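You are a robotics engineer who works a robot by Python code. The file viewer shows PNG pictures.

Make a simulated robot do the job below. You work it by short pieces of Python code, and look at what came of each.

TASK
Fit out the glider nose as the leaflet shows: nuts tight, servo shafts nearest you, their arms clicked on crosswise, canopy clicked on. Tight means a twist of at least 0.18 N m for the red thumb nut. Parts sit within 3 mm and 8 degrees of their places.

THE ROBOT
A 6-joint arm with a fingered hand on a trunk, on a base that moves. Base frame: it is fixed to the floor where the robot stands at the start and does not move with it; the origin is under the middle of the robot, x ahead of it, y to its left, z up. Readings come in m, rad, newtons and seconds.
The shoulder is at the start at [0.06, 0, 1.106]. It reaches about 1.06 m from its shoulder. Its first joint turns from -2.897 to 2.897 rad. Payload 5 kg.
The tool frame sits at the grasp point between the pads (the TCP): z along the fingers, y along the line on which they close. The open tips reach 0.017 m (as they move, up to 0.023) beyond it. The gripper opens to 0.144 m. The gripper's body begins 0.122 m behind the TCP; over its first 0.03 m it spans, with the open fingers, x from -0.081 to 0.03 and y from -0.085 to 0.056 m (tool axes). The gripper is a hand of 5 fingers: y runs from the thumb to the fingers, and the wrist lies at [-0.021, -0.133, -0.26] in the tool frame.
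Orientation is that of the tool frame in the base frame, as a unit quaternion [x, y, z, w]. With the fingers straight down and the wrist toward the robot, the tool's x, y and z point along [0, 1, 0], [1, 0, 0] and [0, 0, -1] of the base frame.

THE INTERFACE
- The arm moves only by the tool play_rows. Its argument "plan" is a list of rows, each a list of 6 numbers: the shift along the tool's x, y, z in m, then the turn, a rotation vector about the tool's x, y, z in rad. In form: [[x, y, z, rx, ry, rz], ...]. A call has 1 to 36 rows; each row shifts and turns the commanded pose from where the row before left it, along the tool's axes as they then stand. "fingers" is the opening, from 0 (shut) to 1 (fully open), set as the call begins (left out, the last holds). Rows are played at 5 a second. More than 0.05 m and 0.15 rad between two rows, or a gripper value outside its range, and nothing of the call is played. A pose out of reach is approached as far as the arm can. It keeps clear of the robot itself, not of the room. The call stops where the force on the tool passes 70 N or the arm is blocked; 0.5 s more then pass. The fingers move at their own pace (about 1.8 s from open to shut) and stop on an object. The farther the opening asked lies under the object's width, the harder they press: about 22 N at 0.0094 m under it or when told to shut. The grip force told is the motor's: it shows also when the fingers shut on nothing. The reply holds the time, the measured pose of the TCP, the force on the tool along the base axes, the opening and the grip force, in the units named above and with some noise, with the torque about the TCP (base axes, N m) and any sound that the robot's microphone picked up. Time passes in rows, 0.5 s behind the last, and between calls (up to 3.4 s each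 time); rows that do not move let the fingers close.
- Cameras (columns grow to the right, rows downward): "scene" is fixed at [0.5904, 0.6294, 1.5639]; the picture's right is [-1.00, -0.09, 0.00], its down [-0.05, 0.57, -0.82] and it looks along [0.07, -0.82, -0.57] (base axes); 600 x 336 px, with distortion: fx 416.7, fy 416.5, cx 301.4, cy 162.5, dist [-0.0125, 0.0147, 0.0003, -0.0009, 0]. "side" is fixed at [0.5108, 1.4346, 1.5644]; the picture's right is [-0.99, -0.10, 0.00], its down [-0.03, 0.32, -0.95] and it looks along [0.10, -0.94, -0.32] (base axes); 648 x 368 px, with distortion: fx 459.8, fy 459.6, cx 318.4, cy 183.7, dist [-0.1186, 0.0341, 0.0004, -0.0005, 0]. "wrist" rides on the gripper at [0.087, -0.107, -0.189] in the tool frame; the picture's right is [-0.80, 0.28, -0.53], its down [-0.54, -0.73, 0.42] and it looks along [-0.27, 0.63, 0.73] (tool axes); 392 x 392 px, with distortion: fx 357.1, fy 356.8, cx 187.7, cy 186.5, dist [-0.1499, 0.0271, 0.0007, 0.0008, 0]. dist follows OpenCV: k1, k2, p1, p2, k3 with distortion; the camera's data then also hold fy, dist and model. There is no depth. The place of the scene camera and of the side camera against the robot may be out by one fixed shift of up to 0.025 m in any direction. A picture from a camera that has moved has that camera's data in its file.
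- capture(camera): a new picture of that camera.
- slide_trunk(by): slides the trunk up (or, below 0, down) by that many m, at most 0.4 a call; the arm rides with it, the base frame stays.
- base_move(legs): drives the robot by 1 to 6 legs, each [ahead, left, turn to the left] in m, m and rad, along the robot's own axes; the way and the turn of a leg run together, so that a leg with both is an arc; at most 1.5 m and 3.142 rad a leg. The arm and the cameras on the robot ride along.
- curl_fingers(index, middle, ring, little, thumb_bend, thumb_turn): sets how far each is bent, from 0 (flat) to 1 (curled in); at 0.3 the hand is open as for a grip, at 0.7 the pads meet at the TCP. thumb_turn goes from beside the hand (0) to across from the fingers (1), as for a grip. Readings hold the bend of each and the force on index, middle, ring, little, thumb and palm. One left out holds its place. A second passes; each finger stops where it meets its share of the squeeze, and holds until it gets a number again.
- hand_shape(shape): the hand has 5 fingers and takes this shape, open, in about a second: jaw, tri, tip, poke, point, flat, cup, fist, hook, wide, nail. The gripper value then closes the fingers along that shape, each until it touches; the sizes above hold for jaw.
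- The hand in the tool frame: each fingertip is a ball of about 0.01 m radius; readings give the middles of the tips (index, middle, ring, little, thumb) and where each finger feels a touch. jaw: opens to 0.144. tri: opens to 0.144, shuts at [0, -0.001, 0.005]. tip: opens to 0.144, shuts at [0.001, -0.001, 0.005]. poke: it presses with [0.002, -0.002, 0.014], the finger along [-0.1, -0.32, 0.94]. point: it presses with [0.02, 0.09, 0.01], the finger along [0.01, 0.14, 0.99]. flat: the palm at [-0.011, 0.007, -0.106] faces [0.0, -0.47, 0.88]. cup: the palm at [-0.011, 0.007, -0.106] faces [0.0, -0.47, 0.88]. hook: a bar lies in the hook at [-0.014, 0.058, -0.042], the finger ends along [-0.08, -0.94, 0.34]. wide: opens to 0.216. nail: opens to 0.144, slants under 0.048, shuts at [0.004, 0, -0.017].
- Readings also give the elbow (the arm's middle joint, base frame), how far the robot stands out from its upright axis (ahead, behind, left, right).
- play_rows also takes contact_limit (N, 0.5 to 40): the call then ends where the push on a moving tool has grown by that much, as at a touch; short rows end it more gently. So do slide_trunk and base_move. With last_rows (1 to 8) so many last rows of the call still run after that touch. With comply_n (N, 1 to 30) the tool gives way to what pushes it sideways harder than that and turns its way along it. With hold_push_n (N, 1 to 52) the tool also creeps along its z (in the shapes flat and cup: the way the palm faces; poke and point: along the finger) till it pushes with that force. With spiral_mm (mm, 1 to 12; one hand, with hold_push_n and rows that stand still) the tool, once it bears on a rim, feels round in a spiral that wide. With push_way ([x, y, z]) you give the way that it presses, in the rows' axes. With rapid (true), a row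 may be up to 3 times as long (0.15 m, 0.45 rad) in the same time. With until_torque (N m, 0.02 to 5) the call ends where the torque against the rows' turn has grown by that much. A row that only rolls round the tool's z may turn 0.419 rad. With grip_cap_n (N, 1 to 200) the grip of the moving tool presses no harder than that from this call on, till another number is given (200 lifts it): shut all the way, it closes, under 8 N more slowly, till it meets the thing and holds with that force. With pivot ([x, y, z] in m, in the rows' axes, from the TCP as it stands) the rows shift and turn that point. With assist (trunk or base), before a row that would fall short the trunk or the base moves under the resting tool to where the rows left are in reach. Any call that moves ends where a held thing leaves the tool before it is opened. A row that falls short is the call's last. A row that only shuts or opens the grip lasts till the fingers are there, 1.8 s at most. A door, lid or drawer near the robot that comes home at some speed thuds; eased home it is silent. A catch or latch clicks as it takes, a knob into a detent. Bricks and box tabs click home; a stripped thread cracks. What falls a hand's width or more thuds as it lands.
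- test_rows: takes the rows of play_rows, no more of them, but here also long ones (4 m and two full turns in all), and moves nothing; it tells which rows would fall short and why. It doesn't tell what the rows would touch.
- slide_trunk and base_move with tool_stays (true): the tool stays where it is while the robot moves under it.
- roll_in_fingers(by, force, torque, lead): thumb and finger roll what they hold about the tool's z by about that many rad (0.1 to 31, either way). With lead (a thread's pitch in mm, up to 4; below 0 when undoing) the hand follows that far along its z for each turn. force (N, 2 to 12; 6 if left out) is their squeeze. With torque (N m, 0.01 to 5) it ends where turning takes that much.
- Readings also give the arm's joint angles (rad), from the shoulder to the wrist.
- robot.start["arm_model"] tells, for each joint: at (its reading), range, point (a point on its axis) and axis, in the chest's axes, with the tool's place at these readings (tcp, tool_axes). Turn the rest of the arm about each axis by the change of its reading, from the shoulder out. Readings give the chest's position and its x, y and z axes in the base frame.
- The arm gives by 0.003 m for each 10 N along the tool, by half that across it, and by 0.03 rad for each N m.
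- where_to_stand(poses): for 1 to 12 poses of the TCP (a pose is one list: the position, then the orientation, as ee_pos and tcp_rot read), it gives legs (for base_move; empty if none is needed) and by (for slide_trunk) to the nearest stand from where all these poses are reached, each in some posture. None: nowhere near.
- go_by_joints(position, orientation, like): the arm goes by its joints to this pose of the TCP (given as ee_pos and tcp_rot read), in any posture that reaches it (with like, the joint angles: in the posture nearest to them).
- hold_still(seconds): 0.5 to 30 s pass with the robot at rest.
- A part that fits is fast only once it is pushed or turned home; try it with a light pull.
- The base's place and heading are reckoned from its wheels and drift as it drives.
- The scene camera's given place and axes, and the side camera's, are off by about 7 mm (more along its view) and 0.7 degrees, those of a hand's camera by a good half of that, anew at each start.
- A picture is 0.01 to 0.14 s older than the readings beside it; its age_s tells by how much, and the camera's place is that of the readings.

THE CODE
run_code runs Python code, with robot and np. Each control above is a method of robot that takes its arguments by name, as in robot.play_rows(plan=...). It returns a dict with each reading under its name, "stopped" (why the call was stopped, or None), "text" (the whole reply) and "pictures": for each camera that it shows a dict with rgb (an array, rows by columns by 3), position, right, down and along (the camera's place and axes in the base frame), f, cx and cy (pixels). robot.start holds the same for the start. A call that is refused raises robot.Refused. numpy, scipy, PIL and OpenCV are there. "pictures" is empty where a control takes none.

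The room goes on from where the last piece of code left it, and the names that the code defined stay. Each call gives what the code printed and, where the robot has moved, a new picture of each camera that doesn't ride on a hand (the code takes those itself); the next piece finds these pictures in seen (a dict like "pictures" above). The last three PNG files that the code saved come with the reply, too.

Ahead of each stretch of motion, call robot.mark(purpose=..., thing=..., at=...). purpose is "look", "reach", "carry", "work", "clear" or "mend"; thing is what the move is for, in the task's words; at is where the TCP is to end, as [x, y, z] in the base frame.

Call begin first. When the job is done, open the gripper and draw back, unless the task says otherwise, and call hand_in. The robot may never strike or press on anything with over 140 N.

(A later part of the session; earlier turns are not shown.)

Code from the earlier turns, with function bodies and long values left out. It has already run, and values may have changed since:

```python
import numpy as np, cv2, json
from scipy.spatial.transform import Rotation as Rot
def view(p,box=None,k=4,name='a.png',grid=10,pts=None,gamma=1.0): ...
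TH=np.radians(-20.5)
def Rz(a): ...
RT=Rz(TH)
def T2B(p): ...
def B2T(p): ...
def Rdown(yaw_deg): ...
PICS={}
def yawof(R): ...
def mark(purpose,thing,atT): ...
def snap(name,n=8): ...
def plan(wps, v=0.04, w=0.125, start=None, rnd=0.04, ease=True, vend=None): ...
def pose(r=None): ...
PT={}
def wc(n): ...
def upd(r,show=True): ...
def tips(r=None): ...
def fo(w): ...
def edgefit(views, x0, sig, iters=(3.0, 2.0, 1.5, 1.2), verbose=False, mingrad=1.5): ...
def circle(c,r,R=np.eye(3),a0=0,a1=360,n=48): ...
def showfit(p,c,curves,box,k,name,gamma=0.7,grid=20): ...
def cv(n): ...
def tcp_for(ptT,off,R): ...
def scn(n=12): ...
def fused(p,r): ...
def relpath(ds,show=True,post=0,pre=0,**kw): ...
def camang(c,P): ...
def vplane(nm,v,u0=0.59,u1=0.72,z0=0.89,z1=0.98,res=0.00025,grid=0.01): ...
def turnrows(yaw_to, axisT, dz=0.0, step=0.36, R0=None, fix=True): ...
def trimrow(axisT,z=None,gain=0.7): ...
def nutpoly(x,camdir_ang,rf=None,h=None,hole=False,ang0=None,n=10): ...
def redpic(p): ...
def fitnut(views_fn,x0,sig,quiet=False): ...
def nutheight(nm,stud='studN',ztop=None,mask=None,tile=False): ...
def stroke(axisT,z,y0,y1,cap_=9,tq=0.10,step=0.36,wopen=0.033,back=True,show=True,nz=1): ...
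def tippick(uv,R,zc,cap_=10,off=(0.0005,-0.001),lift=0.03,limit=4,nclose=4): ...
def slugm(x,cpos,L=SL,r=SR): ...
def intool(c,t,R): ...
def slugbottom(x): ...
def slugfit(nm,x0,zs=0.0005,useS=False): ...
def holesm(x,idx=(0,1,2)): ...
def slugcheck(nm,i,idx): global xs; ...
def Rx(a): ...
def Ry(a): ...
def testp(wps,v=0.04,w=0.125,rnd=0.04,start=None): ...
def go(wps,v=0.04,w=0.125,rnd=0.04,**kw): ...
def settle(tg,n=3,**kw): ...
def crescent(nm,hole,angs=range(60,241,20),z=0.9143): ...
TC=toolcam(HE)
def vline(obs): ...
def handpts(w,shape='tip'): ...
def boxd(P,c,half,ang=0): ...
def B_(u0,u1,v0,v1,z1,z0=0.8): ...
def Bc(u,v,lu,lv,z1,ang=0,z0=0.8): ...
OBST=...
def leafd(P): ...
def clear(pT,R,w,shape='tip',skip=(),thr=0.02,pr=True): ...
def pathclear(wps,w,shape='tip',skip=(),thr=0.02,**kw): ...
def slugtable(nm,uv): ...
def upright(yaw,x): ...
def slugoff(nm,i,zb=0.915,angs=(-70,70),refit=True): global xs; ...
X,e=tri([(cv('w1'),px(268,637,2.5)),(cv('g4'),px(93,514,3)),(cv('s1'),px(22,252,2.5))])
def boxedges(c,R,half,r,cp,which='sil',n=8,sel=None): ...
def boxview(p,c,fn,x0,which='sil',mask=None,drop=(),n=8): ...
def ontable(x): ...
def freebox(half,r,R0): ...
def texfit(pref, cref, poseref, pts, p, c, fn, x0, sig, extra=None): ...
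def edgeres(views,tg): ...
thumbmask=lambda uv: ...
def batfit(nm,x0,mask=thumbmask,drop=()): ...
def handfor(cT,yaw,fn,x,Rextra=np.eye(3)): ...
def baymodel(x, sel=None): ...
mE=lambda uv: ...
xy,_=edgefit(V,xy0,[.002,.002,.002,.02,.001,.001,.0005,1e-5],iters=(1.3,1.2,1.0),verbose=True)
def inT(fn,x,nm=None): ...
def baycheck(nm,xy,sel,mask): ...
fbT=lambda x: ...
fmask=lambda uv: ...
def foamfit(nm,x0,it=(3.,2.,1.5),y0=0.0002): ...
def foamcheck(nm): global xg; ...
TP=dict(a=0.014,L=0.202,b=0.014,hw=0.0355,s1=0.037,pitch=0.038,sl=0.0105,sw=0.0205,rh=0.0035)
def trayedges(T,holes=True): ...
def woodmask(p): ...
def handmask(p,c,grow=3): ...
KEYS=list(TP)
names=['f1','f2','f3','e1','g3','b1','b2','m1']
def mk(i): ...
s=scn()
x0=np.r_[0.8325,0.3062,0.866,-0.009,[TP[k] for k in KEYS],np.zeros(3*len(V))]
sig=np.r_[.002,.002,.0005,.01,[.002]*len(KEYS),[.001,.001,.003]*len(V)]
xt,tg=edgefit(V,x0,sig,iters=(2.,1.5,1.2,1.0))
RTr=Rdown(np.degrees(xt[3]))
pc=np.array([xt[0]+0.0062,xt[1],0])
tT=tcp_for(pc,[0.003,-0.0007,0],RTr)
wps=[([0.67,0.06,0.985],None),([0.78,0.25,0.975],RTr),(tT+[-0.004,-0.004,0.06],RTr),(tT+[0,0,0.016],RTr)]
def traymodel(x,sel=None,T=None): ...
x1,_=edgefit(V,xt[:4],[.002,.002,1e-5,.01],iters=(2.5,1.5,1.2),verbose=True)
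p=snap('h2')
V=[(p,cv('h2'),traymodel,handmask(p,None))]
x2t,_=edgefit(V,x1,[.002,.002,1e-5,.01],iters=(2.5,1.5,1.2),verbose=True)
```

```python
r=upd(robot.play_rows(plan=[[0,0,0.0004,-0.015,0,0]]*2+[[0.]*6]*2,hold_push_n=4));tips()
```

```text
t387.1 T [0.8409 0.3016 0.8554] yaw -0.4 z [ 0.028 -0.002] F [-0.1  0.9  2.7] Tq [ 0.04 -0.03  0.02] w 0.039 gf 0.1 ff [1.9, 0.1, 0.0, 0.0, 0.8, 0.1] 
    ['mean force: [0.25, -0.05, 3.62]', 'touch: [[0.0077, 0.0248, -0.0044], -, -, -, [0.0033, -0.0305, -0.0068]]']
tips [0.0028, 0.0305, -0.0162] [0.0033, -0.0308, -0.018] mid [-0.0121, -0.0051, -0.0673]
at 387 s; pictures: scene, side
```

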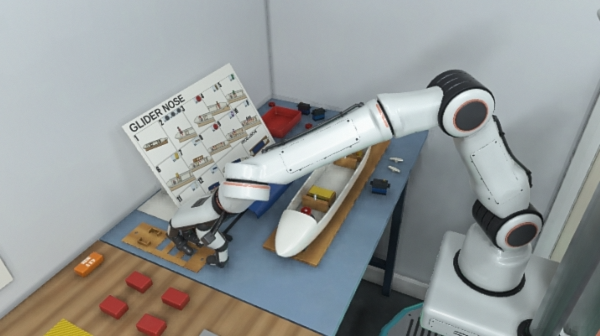

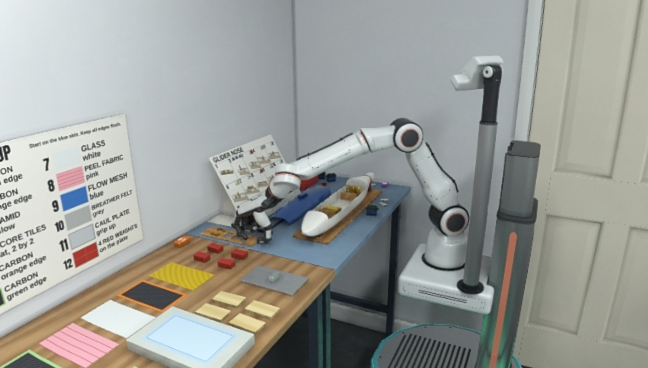

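```python
r=upd(robot.play_rows(plan=[[0.]*6]*6,hold_push_n=3,fingers=0.0,grip_cap_n=7));tips()
mark('carry','plywood tray',[0.659,-0.124,0.928])
r=relpath([[0,0,0.003],[0,0,0.004],[0,0,0.006]]);tips()
p=snap('h3')
pp,RR=pose();RT0=RR.T@Rz(TH+x2t[3])
ft=lambda x:(np.array(x[:3]),RT0@Rot.from_rotvec(x[3:6]).as_matrix(),None,None)
def traytool(x,sel=None):
    c,R,_,_=ft(x);E=trayedges(TP);return [E[k]@R.T+c for k in (sel or E)]
x0=np.r_[RR.T@(T2B([x2t[0],x2t[1],0.866+0.012])-pp),0,0,0];print(x0)
showfit(p,TC,traytool(x0),(110,50,320,340),4.5,'a.png',0.8)
s=scn();view(s,(115,195,235,280),10,'b.png',10,gamma=0.9)
```

```text
t388.8 T [0.841  0.3013 0.8554] yaw -0.4 z [ 0.028 -0.002] F [ 1.1 -1.4  3.1] Tq [ 0.02 -0.   -0.03] w 0.0332 gf 7.3 ff [7.4, 0.0, 0.1, 0.0, 5.8, 0.1] 
    ['mean force: [0.98, -0.5, 3.15]', 'touch: [[-0.0015, 0.0202, -0.0064], -, -, -, [-0.0025, -0.0209, -0.008]]']
tips [0.0024, 0.0262, -0.0158] [0.0032, -0.0296, -0.0183] mid [-0.0125, -0.0048, -0.0819]
t389.9 T [0.839  0.3026 0.8649] yaw -0.3 z [ 0.023 -0.003] F [-1.   0.6  0.2] Tq [-0.01  0.03  0.01] w 0.033 gf 7.0 ff [5.3, 0.0, 0.0, 0.0, 5.3, 0.1] 
    ['touch: [[-0.0031, 0.0207, -0.0073], -, -, -, [-0.0028, -0.0216, -0.0074]]']
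tips [0.0024, 0.0262, -0.0158] [0.0032, -0.0296, -0.0183] mid [-0.0113, -0.004, -0.0825]
[ 0.004  -0.0053 -0.0132  0.      0.      0.    ]
at 390 s; pictures: scene, side, a.png, b.png
```

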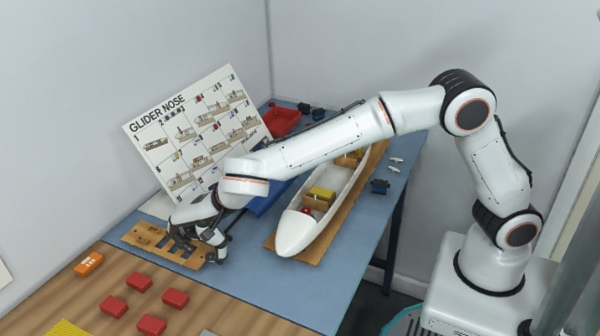

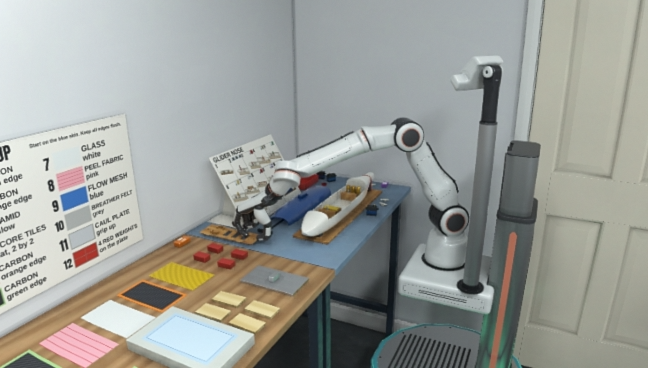

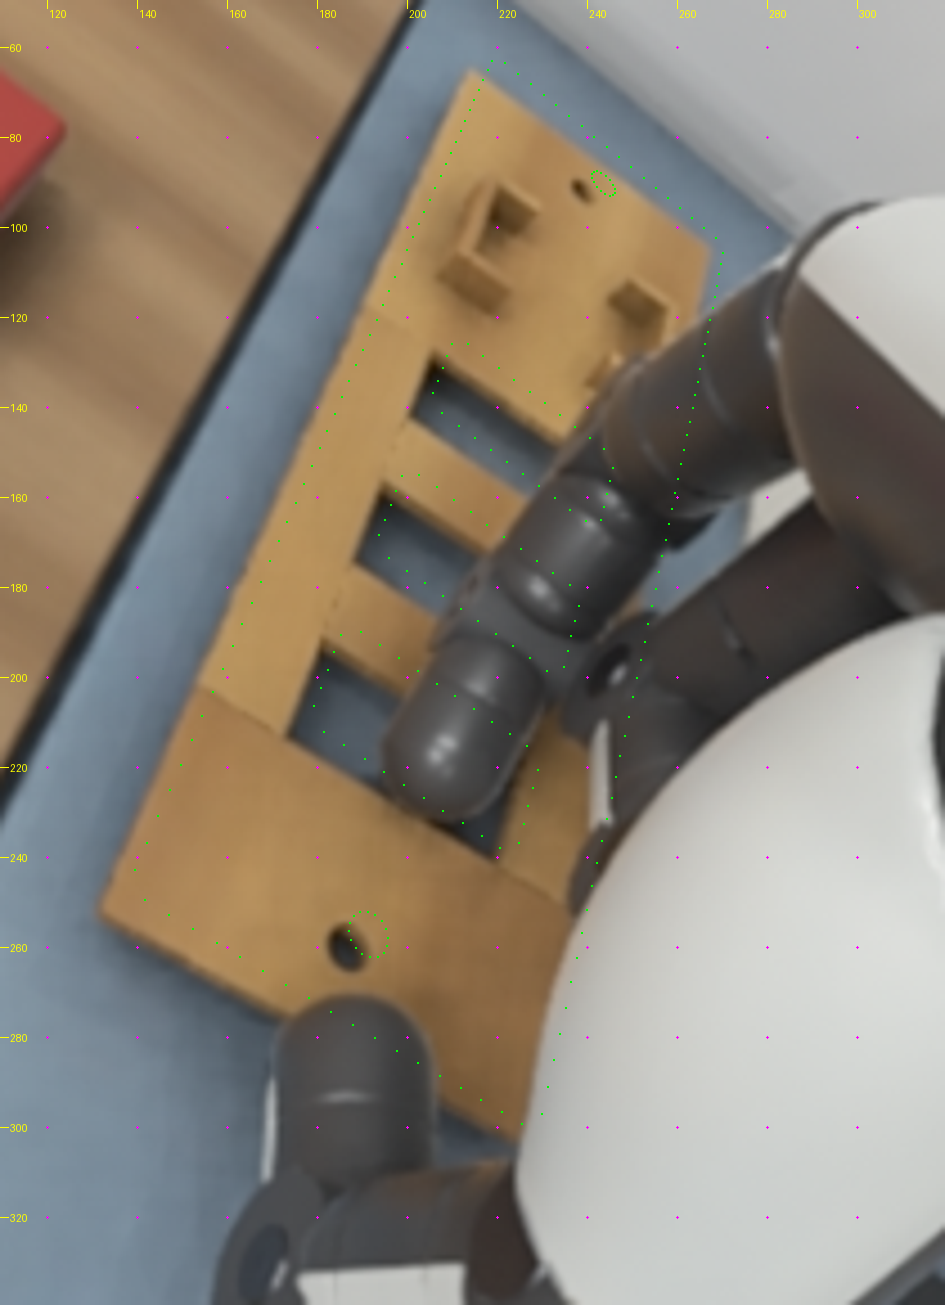

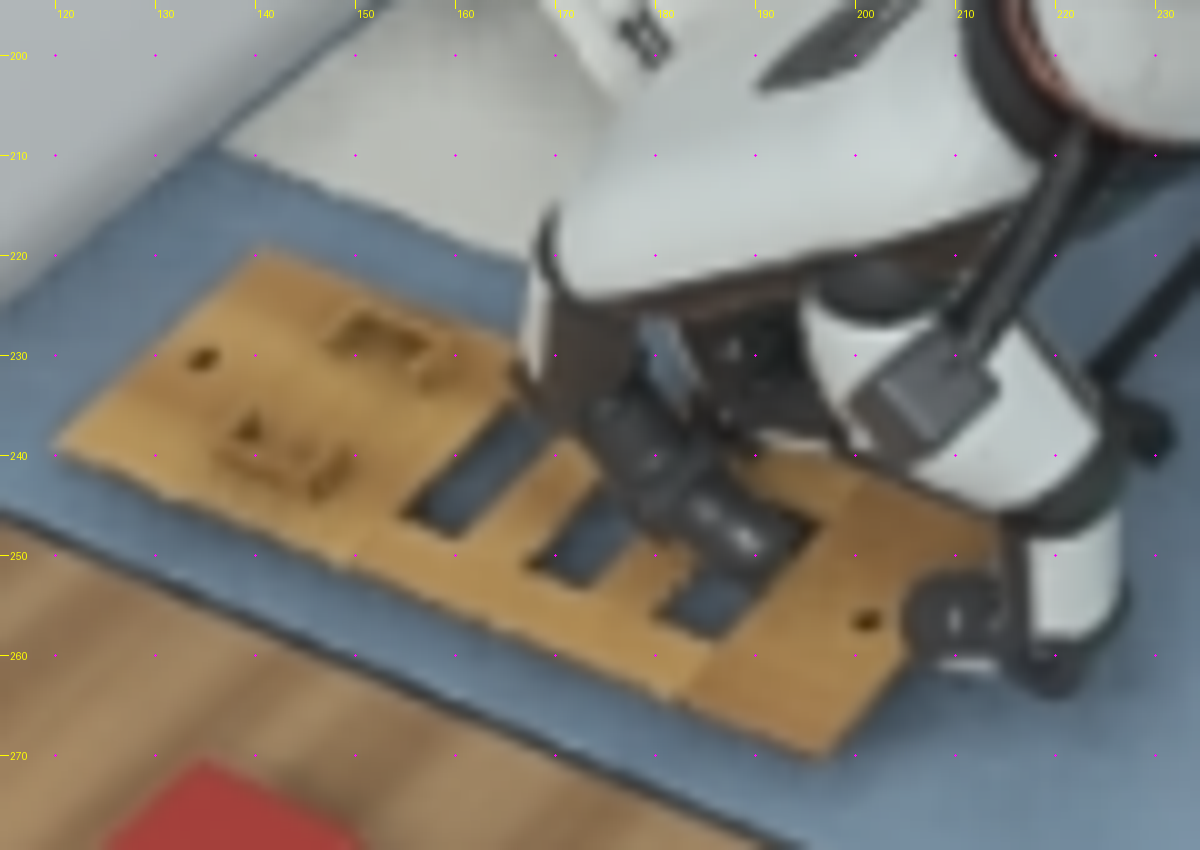

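```python
def trayfit(nm,x0,s=None,it=(4.,2.5,1.5,1.2),sig=[.002,.002,.002,.03,.03,.02],mask=None):
    p=PICS[nm];pp,RR=fused(p,p['r']);V=[(p,TC,traytool,mask or handmask(p,None))]
    if s is not None: V.append((s,intool(s,pp,RR),traytool,handmask(s,None,1)))
    x,tg=edgefit(V,x0,sig,iters=it,verbose=True);c,R,_,_=ft(x)
    hR=B2T(pp+RR@c);hF=B2T(pp+RR@(c+R[:,0]*TP['L']));n=B2T(RR@R[:,2]);print('holes',hR,hF,'normal',n.round(4));return x,hR,hF
x0=np.array([0.004,-0.0065,-0.010,0,0,0])
xa,_,_=trayfit('h3',x0)
xb_,_,_=trayfit('h3',xa,s)
showfit(p,TC,traytool(xa),(110,50,320,340),4.5,'a.png',0.8)
pp,RR=fused(p,p['r']);showfit(s,intool(s,pp,RR),traytool(xa),(115,205,225,280),10,'b.png',0.9)
```

```text
fit [ 0.0053 -0.0075 -0.0105 -0.048   0.0037  0.0072] sd [0.0002 0.0003 0.0005 0.0044 0.0017 0.0009] n 119 med px 0.17529625703332471
holes [0.8313 0.3079 0.8753] [1.0327 0.3079 0.8745] normal [0.0039 0.0479 0.9988]
fit [ 0.0056 -0.0082 -0.0117 -0.0521  0.0067  0.0056] sd [0.0002 0.0002 0.0004 0.0035 0.0012 0.0007] n 299 med px 0.18752841243486584
holes [0.8306 0.3083 0.8764] [1.0319 0.3079 0.875 ] normal [0.007  0.0521 0.9986]
at 390 s; pictures: a.png, b.png
```

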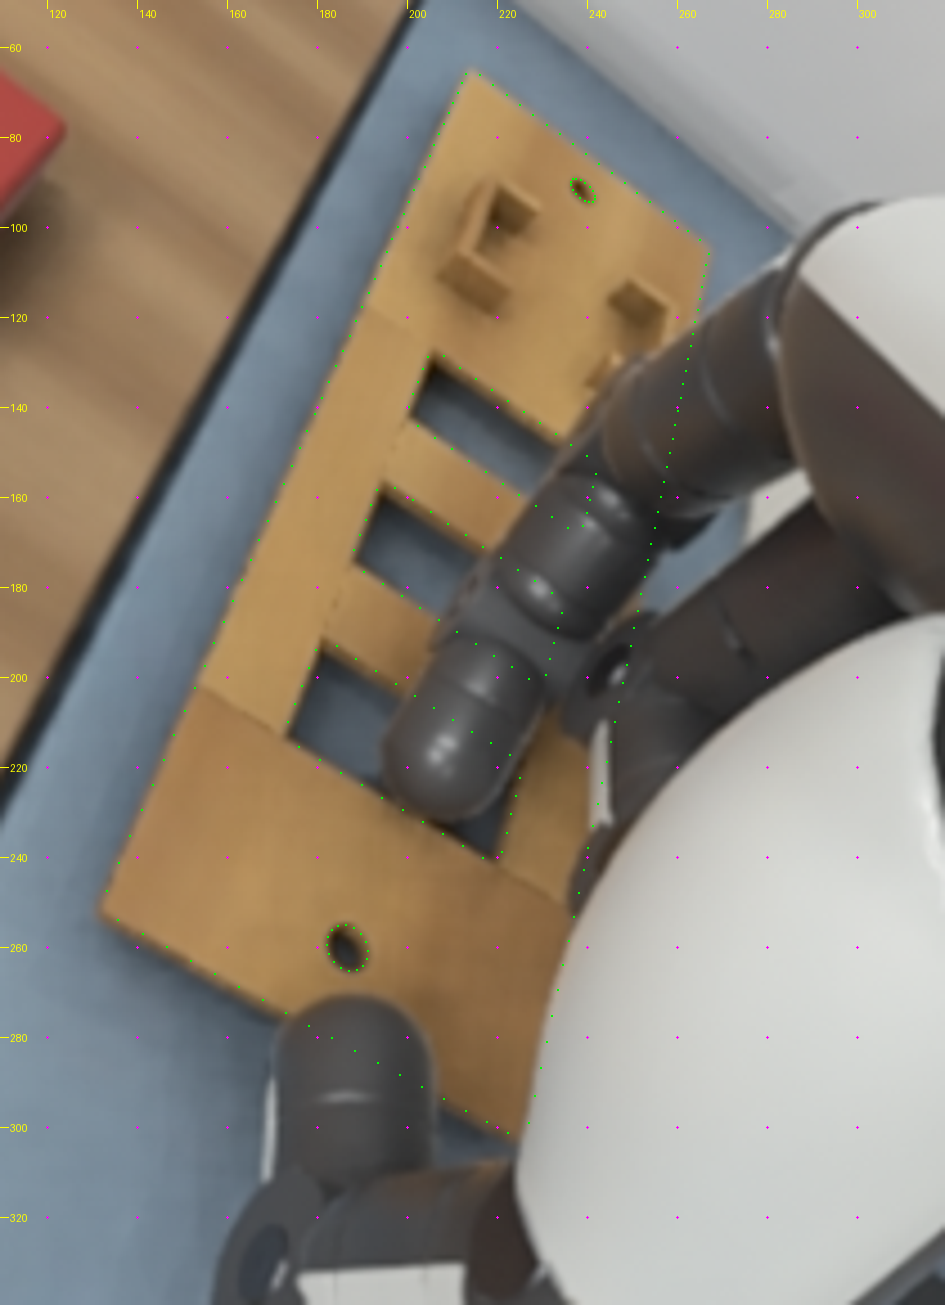

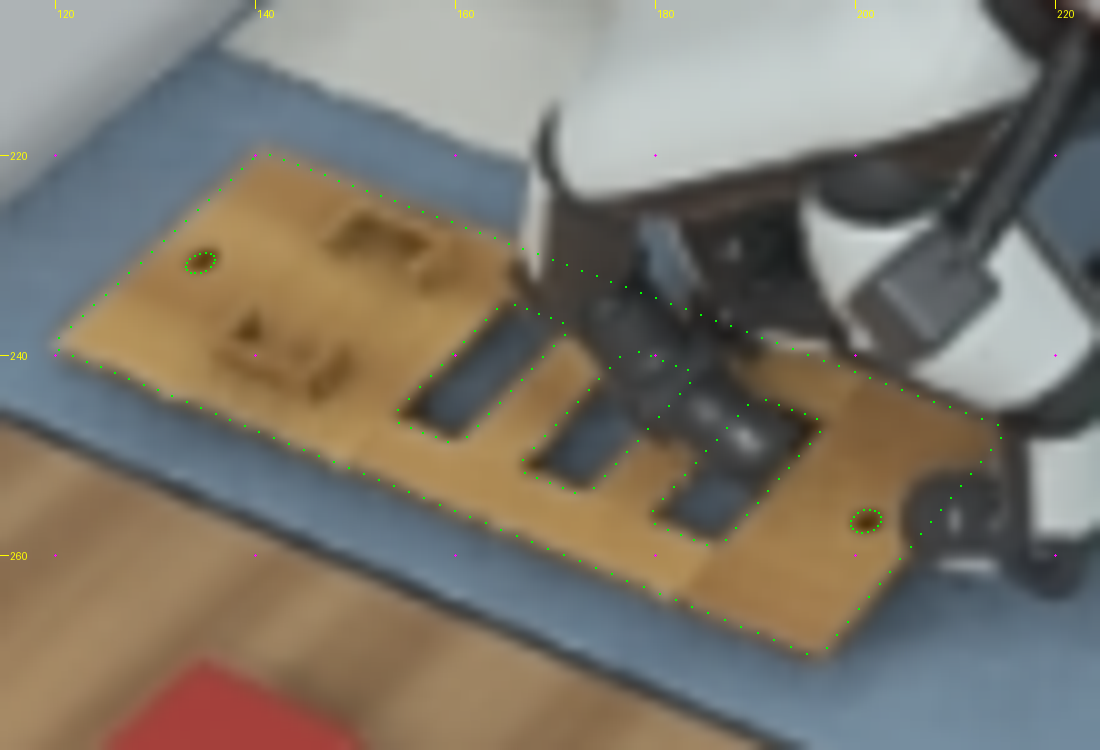

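```python
xtr=xa.copy()
sR=np.array([0.6564,-0.1308,0.940]);sF=np.array([0.6563,0.0711,0.9412])
tg,Rh=handfor([sR[0],sR[1],0.950],np.arctan2(sF[1]-sR[1],sF[0]-sR[0]),ft,xtr);print(tg,B2T(Rh[:,2]),yawof(Rh))
p0,R0=pose();Rmid=lambda f:Rot.from_rotvec(f*Rot.from_matrix(Rh@R0.T).as_rotvec()).as_matrix()@R0
wps=[([0.836,0.304,0.905],None),([0.79,0.27,0.975],Rmid(0.25)),([0.70,0.08,0.985],Rmid(0.8)),([tg[0],tg[1]+0.015,0.98],Rh),(tg,Rh)]
kw=dict(v=0.03,w=0.10,rnd=0.025)
print(testp(wps,**kw));pathclear(wps,0.033,'nail',skip=('table',),**kw)
def heldclear(wps,X,thr=0.03,**kw):
    best={}
    for p,R in plan(wps,**kw):
        P=B2T(p)+(X@R.T)@RT
        for k,b in list(OBST.items())+[('leaflet',None)]:
            d=(leafd(P) if b is None else boxd(P,*b)).min()
            best[k]=min(best.get(k,9),d)
    print('  held clear:',sorted((round(float(d)*1000),k) for k,d in best.items() if d<thr))
X=np.vstack(traytool(xtr))+[0,0,0.003];heldclear(wps,X,0.05,**kw)
p=snap('h4');xa,_,_=trayfit('h4',xa)
print(len(plan(wps,**kw)))
```

```text
[ 0.6612 -0.1231  0.9394] [-0.0452  0.0267 -0.9986] 89.6441664690279
(True, 'every row is in reach\n')
Traceback (most recent call last):
  File "code132", line 7, in <module>
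    print(testp(wps,**kw));pathclear(wps,0.033,'nail',skip=('table',),**kw)
                           ~~~~~~~~~^^^^^^^^^^^^^^^^^^^^^^^^^^^^^^^^^^^^^^^
TypeError: pathclear() got multiple values for argument 'w'
at 390 s; pictures: scene, side
```

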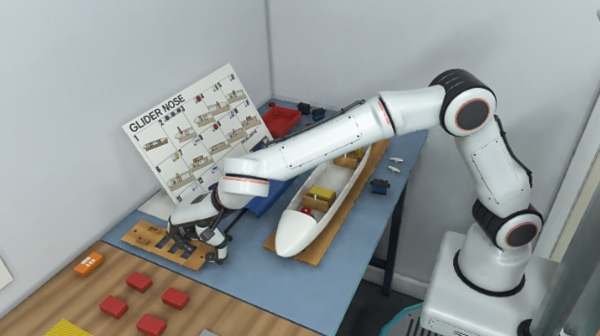

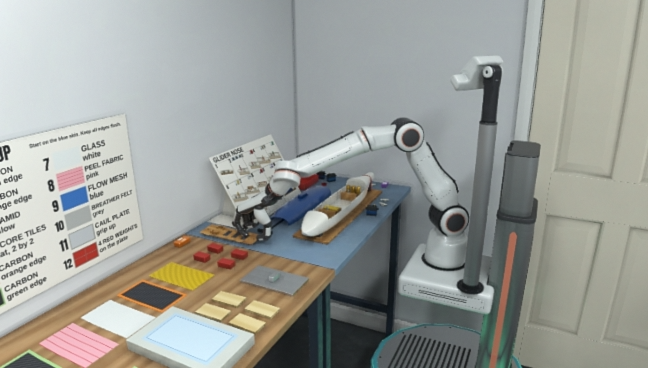

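```python
pathclear(wps,0.033,'nail',skip=('table',),v=0.03,rnd=0.025)
def heldclear(wps,X,thr=0.03,**kw):
    best={}
    for p,R in plan(wps,**kw):
        P=B2T(p)+(X@R.T)@RT
        for k,b in list(OBST.items())+[('leaflet',None)]:
            d=(leafd(P) if b is None else boxd(P,*b)).min()
            best[k]=min(best.get(k,9),d)
    print('  held clear:',sorted((round(float(d)*1000),k) for k,d in best.items() if d<thr))
X=np.vstack(traytool(xtr))+[0,0,0.003];heldclear(wps,X,0.05,**kw)
p=snap('h4');xa,_,_=trayfit('h4',xa)
print(len(plan(wps,**kw)))
```

```text
path clear: [(11, 'slug2', 'th1'), (13, 'studR', 'th1'), (14, 'slug1', 'th1'), (17, 'slug3', 'th1')]
  held clear: [(6, 'studF'), (6, 'studR'), (20, 'formF'), (21, 'rimF'), (21, 'rimN'), (23, 'table'), (30, 'slug1'), (30, 'slug2'), (30, 'slug3'), (32, 'leaflet'), (34, 'hoodN'), (39, 'Ttool')]
fit [ 0.0054 -0.0078 -0.0111 -0.0509  0.0053  0.0067] sd [0.0002 0.0003 0.0005 0.0044 0.0017 0.0009] n 113 med px 0.10211821917483983
holes [0.831  0.3081 0.8758] [1.0323 0.3079 0.8747] normal [0.0055 0.0509 0.9987]
23
at 390 s; pictures: none, as the robot has not moved
```

```python
r=go(wps,post=1,**kw);tips()
p=snap('h5');s=scn()
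xa,hR,hF=trayfit('h5',xa)
showfit(p,TC,traytool(xa),(110,50,320,340),4.5,'a.png',0.8)
view(p,None,3,'b.png',20,gamma=0.8)
view(s,(285,130,385,230),11,'c.png',10,gamma=0.9)
```

```text
t395.7 T [ 0.664  -0.1252  0.9378] yaw 89.5 z [-0.04   0.031] F [ 0.8 -0.7  0.6] Tq [0.05 0.03 0.08] w 0.033 gf 7.1 ff [5.3, 0.1, 0.0, 0.0, 5.5, 0.1] 
    ['touch: [[-0.0041, 0.0197, -0.008], -, -, -, [-0.0025, -0.0209, -0.0068]]']
tips [0.0024, 0.0262, -0.0158] [0.0032, -0.0296, -0.0183] mid [-0.0113, -0.004, -0.0825]
fit [ 0.005  -0.0073 -0.0085 -0.2237  0.0011 -0.02  ] sd [0.0002 0.0003 0.0006 0.0066 0.002  0.0008] n 124 med px 0.16689126576832744
holes [ 0.6593 -0.1327  0.9462] [0.6651 0.0686 0.9479] normal [-0.1801 -0.0027  0.9836]
at 396 s; pictures: scene, side, a.png, b.png, c.png
```

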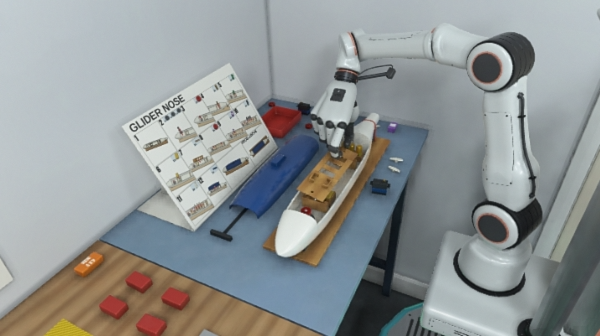

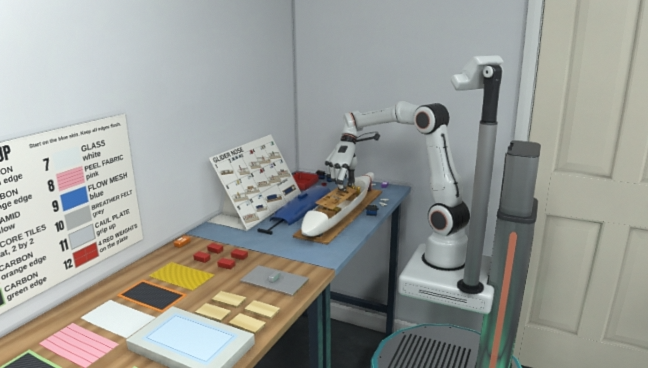

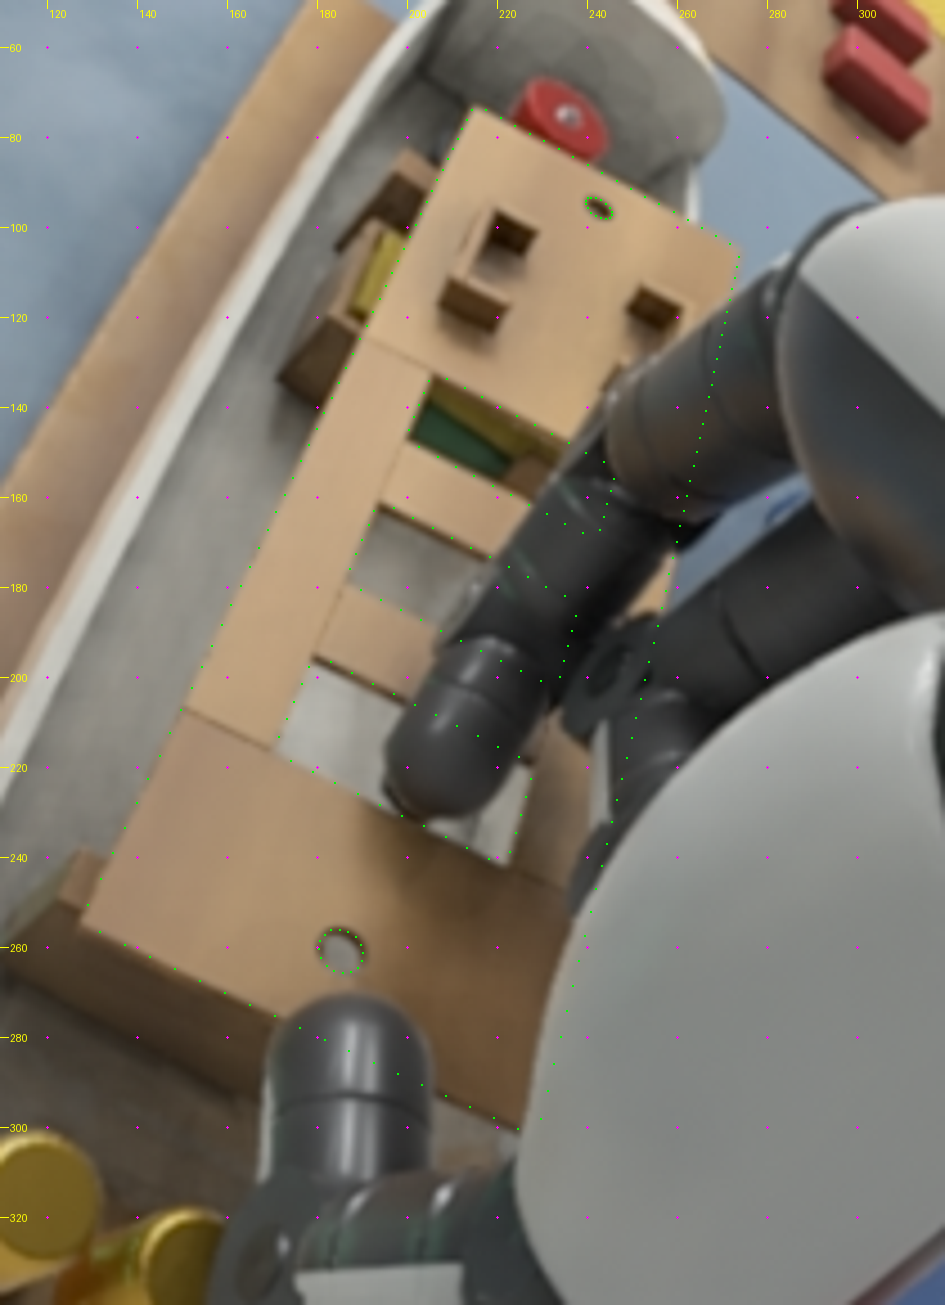

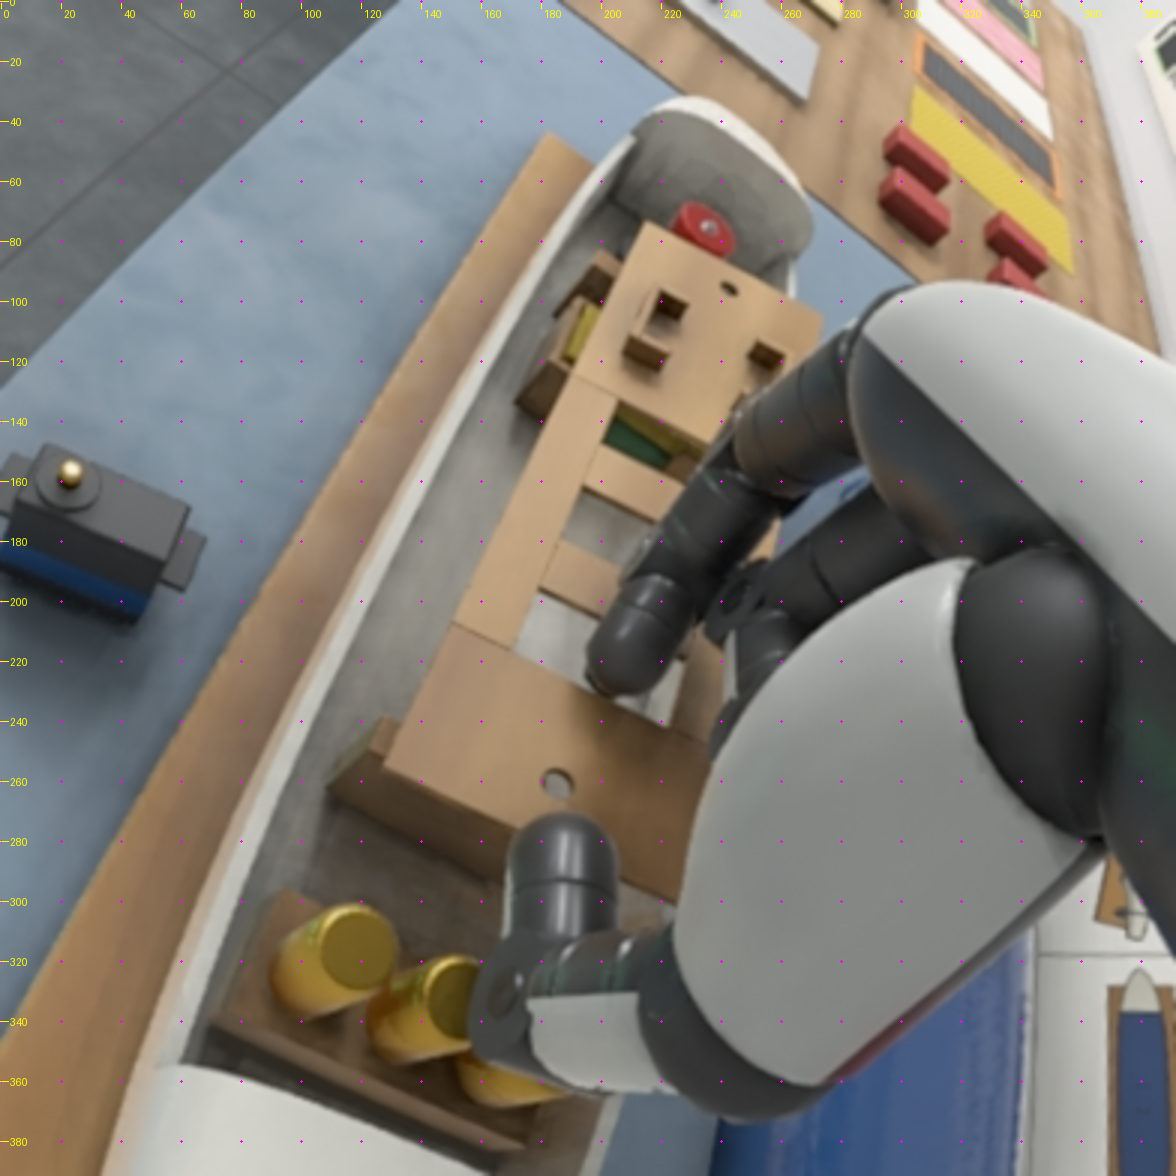

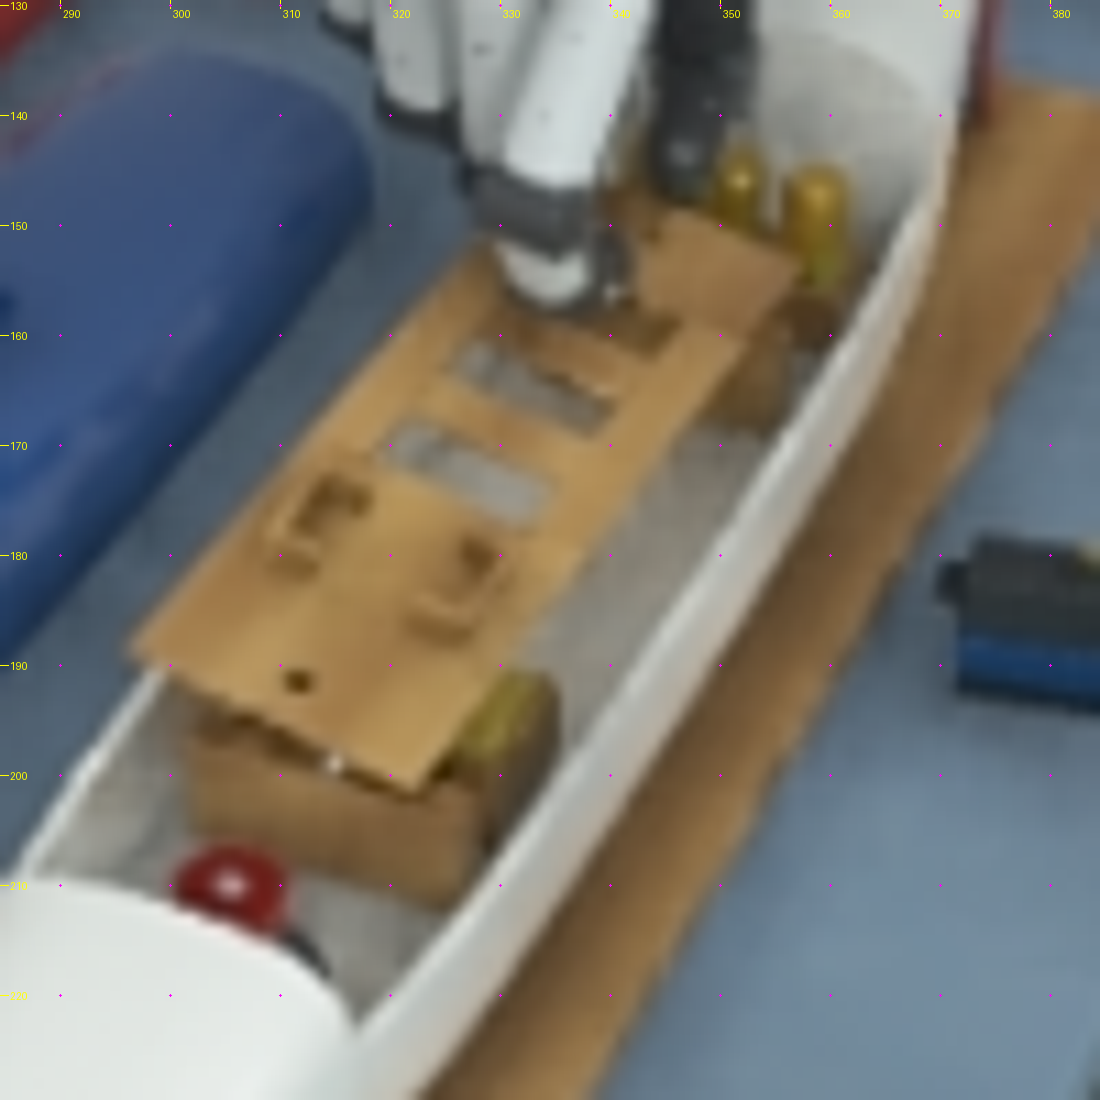

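```python
p=snap('h6');s=scn()
xa6,hR,hF=trayfit('h6',xa,it=(2.5,1.5,1.2))
xs6,hRs,hFs=trayfit('h6',xa6,s,it=(1.5,1.2,1.0))
c=cv('h6')
slugs=[circle([u,-0.1814,0.9405],0.0075)@RT.T for u in(0.6333,0.656,0.679)]
nutc=[circle([0.6565,0.1229,0.9331],0.0025,n=12)@RT.T]
st=[circle(sR,0.0025,n=12)@RT.T,circle(sF,0.0025,n=12)@RT.T]
showfit(p,c,slugs+st+[np.array([[0.621,-0.136,0.927],[0.621,-0.126,0.927],[0.691,-0.136,0.927]])@RT.T],(80,220,220,370),7,'a.png',0.8)
showfit(p,c,nutc+st+baymodel(xy)+[np.array([PT['ff4'],[0.622,0.0667,0.9267]])@RT.T],(160,55,280,150),9,'b.png',0.8)
```

```text
fit [ 0.005  -0.0071 -0.0083 -0.2335  0.0008 -0.0199] sd [0.0002 0.0003 0.0006 0.0061 0.002  0.0008] n 124 med px 0.14606413045354594
holes [ 0.6593 -0.1325  0.946 ] [0.6652 0.0688 0.9477] normal [-0.1898 -0.0028  0.9818]
fit [ 0.0046 -0.0061 -0.007  -0.2437 -0.0019 -0.0187] sd [0.0001 0.0001 0.0002 0.005  0.001  0.0007] n 328 med px 0.19213253997702184
holes [ 0.6597 -0.1314  0.9448] [0.6652 0.0699 0.947 ] normal [-0.1998 -0.0054  0.9798]
at 396 s; pictures: a.png, b.png
```

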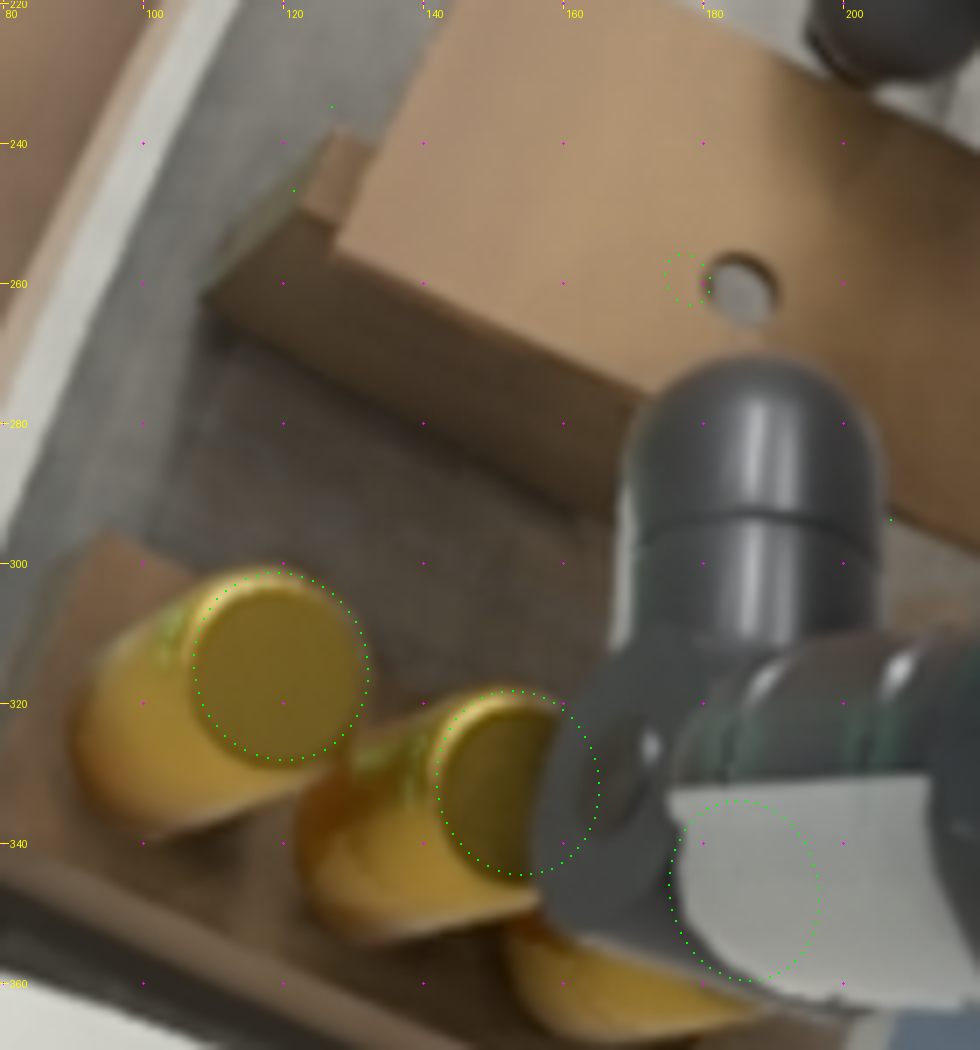

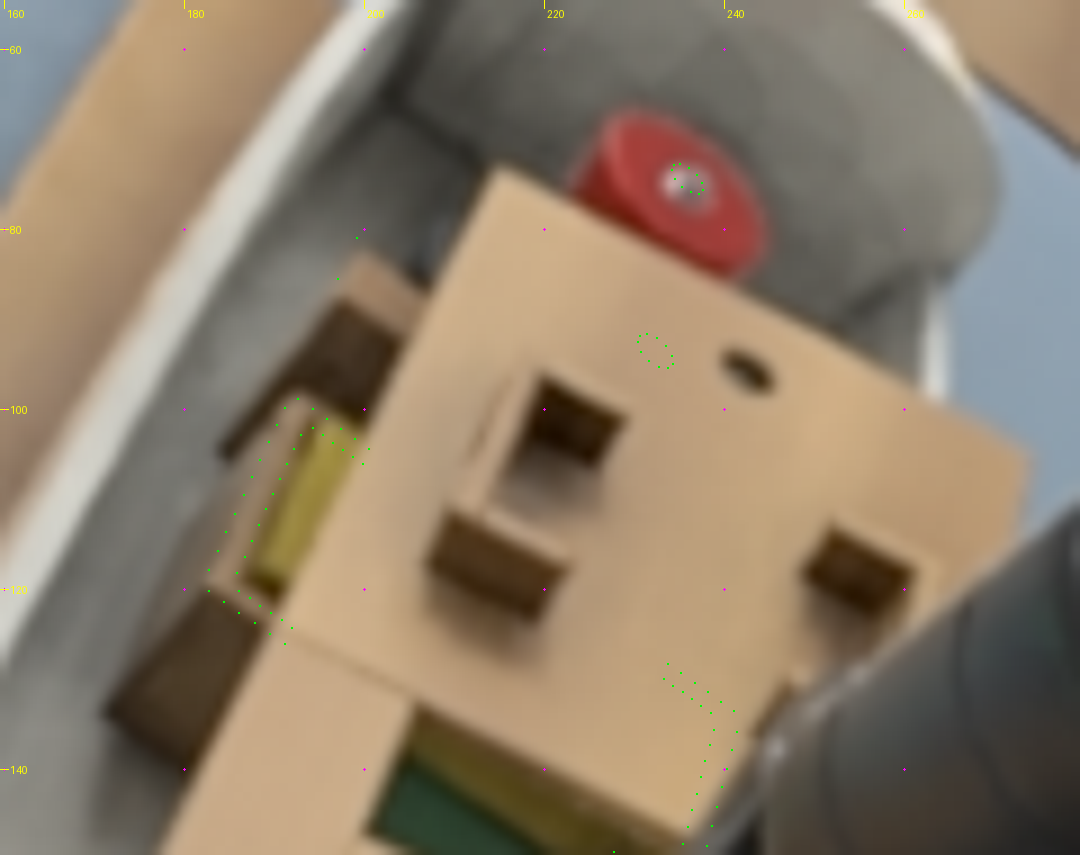

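```python
xtr=(xa6+xs6)/2;xtr[3]-=0.03
yawS=np.arctan2(sF[1]-sR[1],sF[0]-sR[0])
tg,Rh=handfor([sR[0],sR[1],0.9465],yawS,ft,xtr,Ry(-0.004));print(tg,B2T(Rh[:,2]),yawof(Rh))
mark('carry','plywood tray',tg-[0,0,0.009])
r=go([(tg,Rh)],v=0.01,w=0.09)
p=snap('h7');s=scn()
xa7,hR,hF=trayfit('h7',xtr,it=(3.5,2.5,1.5,1.2))
xs7,hRs,hFs=trayfit('h7',xa7,s,it=(1.5,1.2,1.0))
c=cv('h7');pp,RR=fused(p,p['r'])
showfit(p,c,slugs+st+[pp+L@RR.T for L in traytool(xa7)],(80,220,220,370),7,'a.png',0.8)
showfit(p,c,nutc+st+baymodel(xy)+[pp+L@RR.T for L in traytool(xa7)],(160,55,280,150),9,'b.png',0.8)
view(s,(285,130,385,230),11,'c.png',10,gamma=0.9)
```

```text
[ 0.6589 -0.124   0.9381] [-0.2632  0.0234 -0.9645] 90.873423941295
t397.0 T [ 0.6587 -0.124   0.9373] yaw 91.0 z [-0.261  0.021] F [ 0.7 -0.8 -0.7] Tq [-0.03 -0.    0.03] w 0.033 gf 7.1 ff [5.4, 0.1, 0.1, 0.1, 5.8, 0.1] 
    ['touch: [[-0.0045, 0.0204, -0.0072], -, -, -, [-0.002, -0.0205, -0.0066]]']
fit [ 0.0051 -0.0068 -0.0076 -0.3511  0.017  -0.0332] sd [0.0002 0.0004 0.0006 0.0066 0.0024 0.0007] n 124 med px 0.12008313248466124
holes [ 0.6558 -0.131   0.9458] [0.6579 0.0703 0.9425] normal [-0.0848  0.0172  0.9962]
fit [ 0.0049 -0.0053 -0.0062 -0.4074  0.0173 -0.0324] sd [0.0001 0.0001 0.0002 0.0072 0.0013 0.0007] n 310 med px 0.21353190985100384
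holes [ 0.6556 -0.1295  0.9444] [0.6576 0.0718 0.9412] normal [-0.1408  0.0169  0.9899]
at 397 s; pictures: scene, side, a.png, b.png, c.png
```

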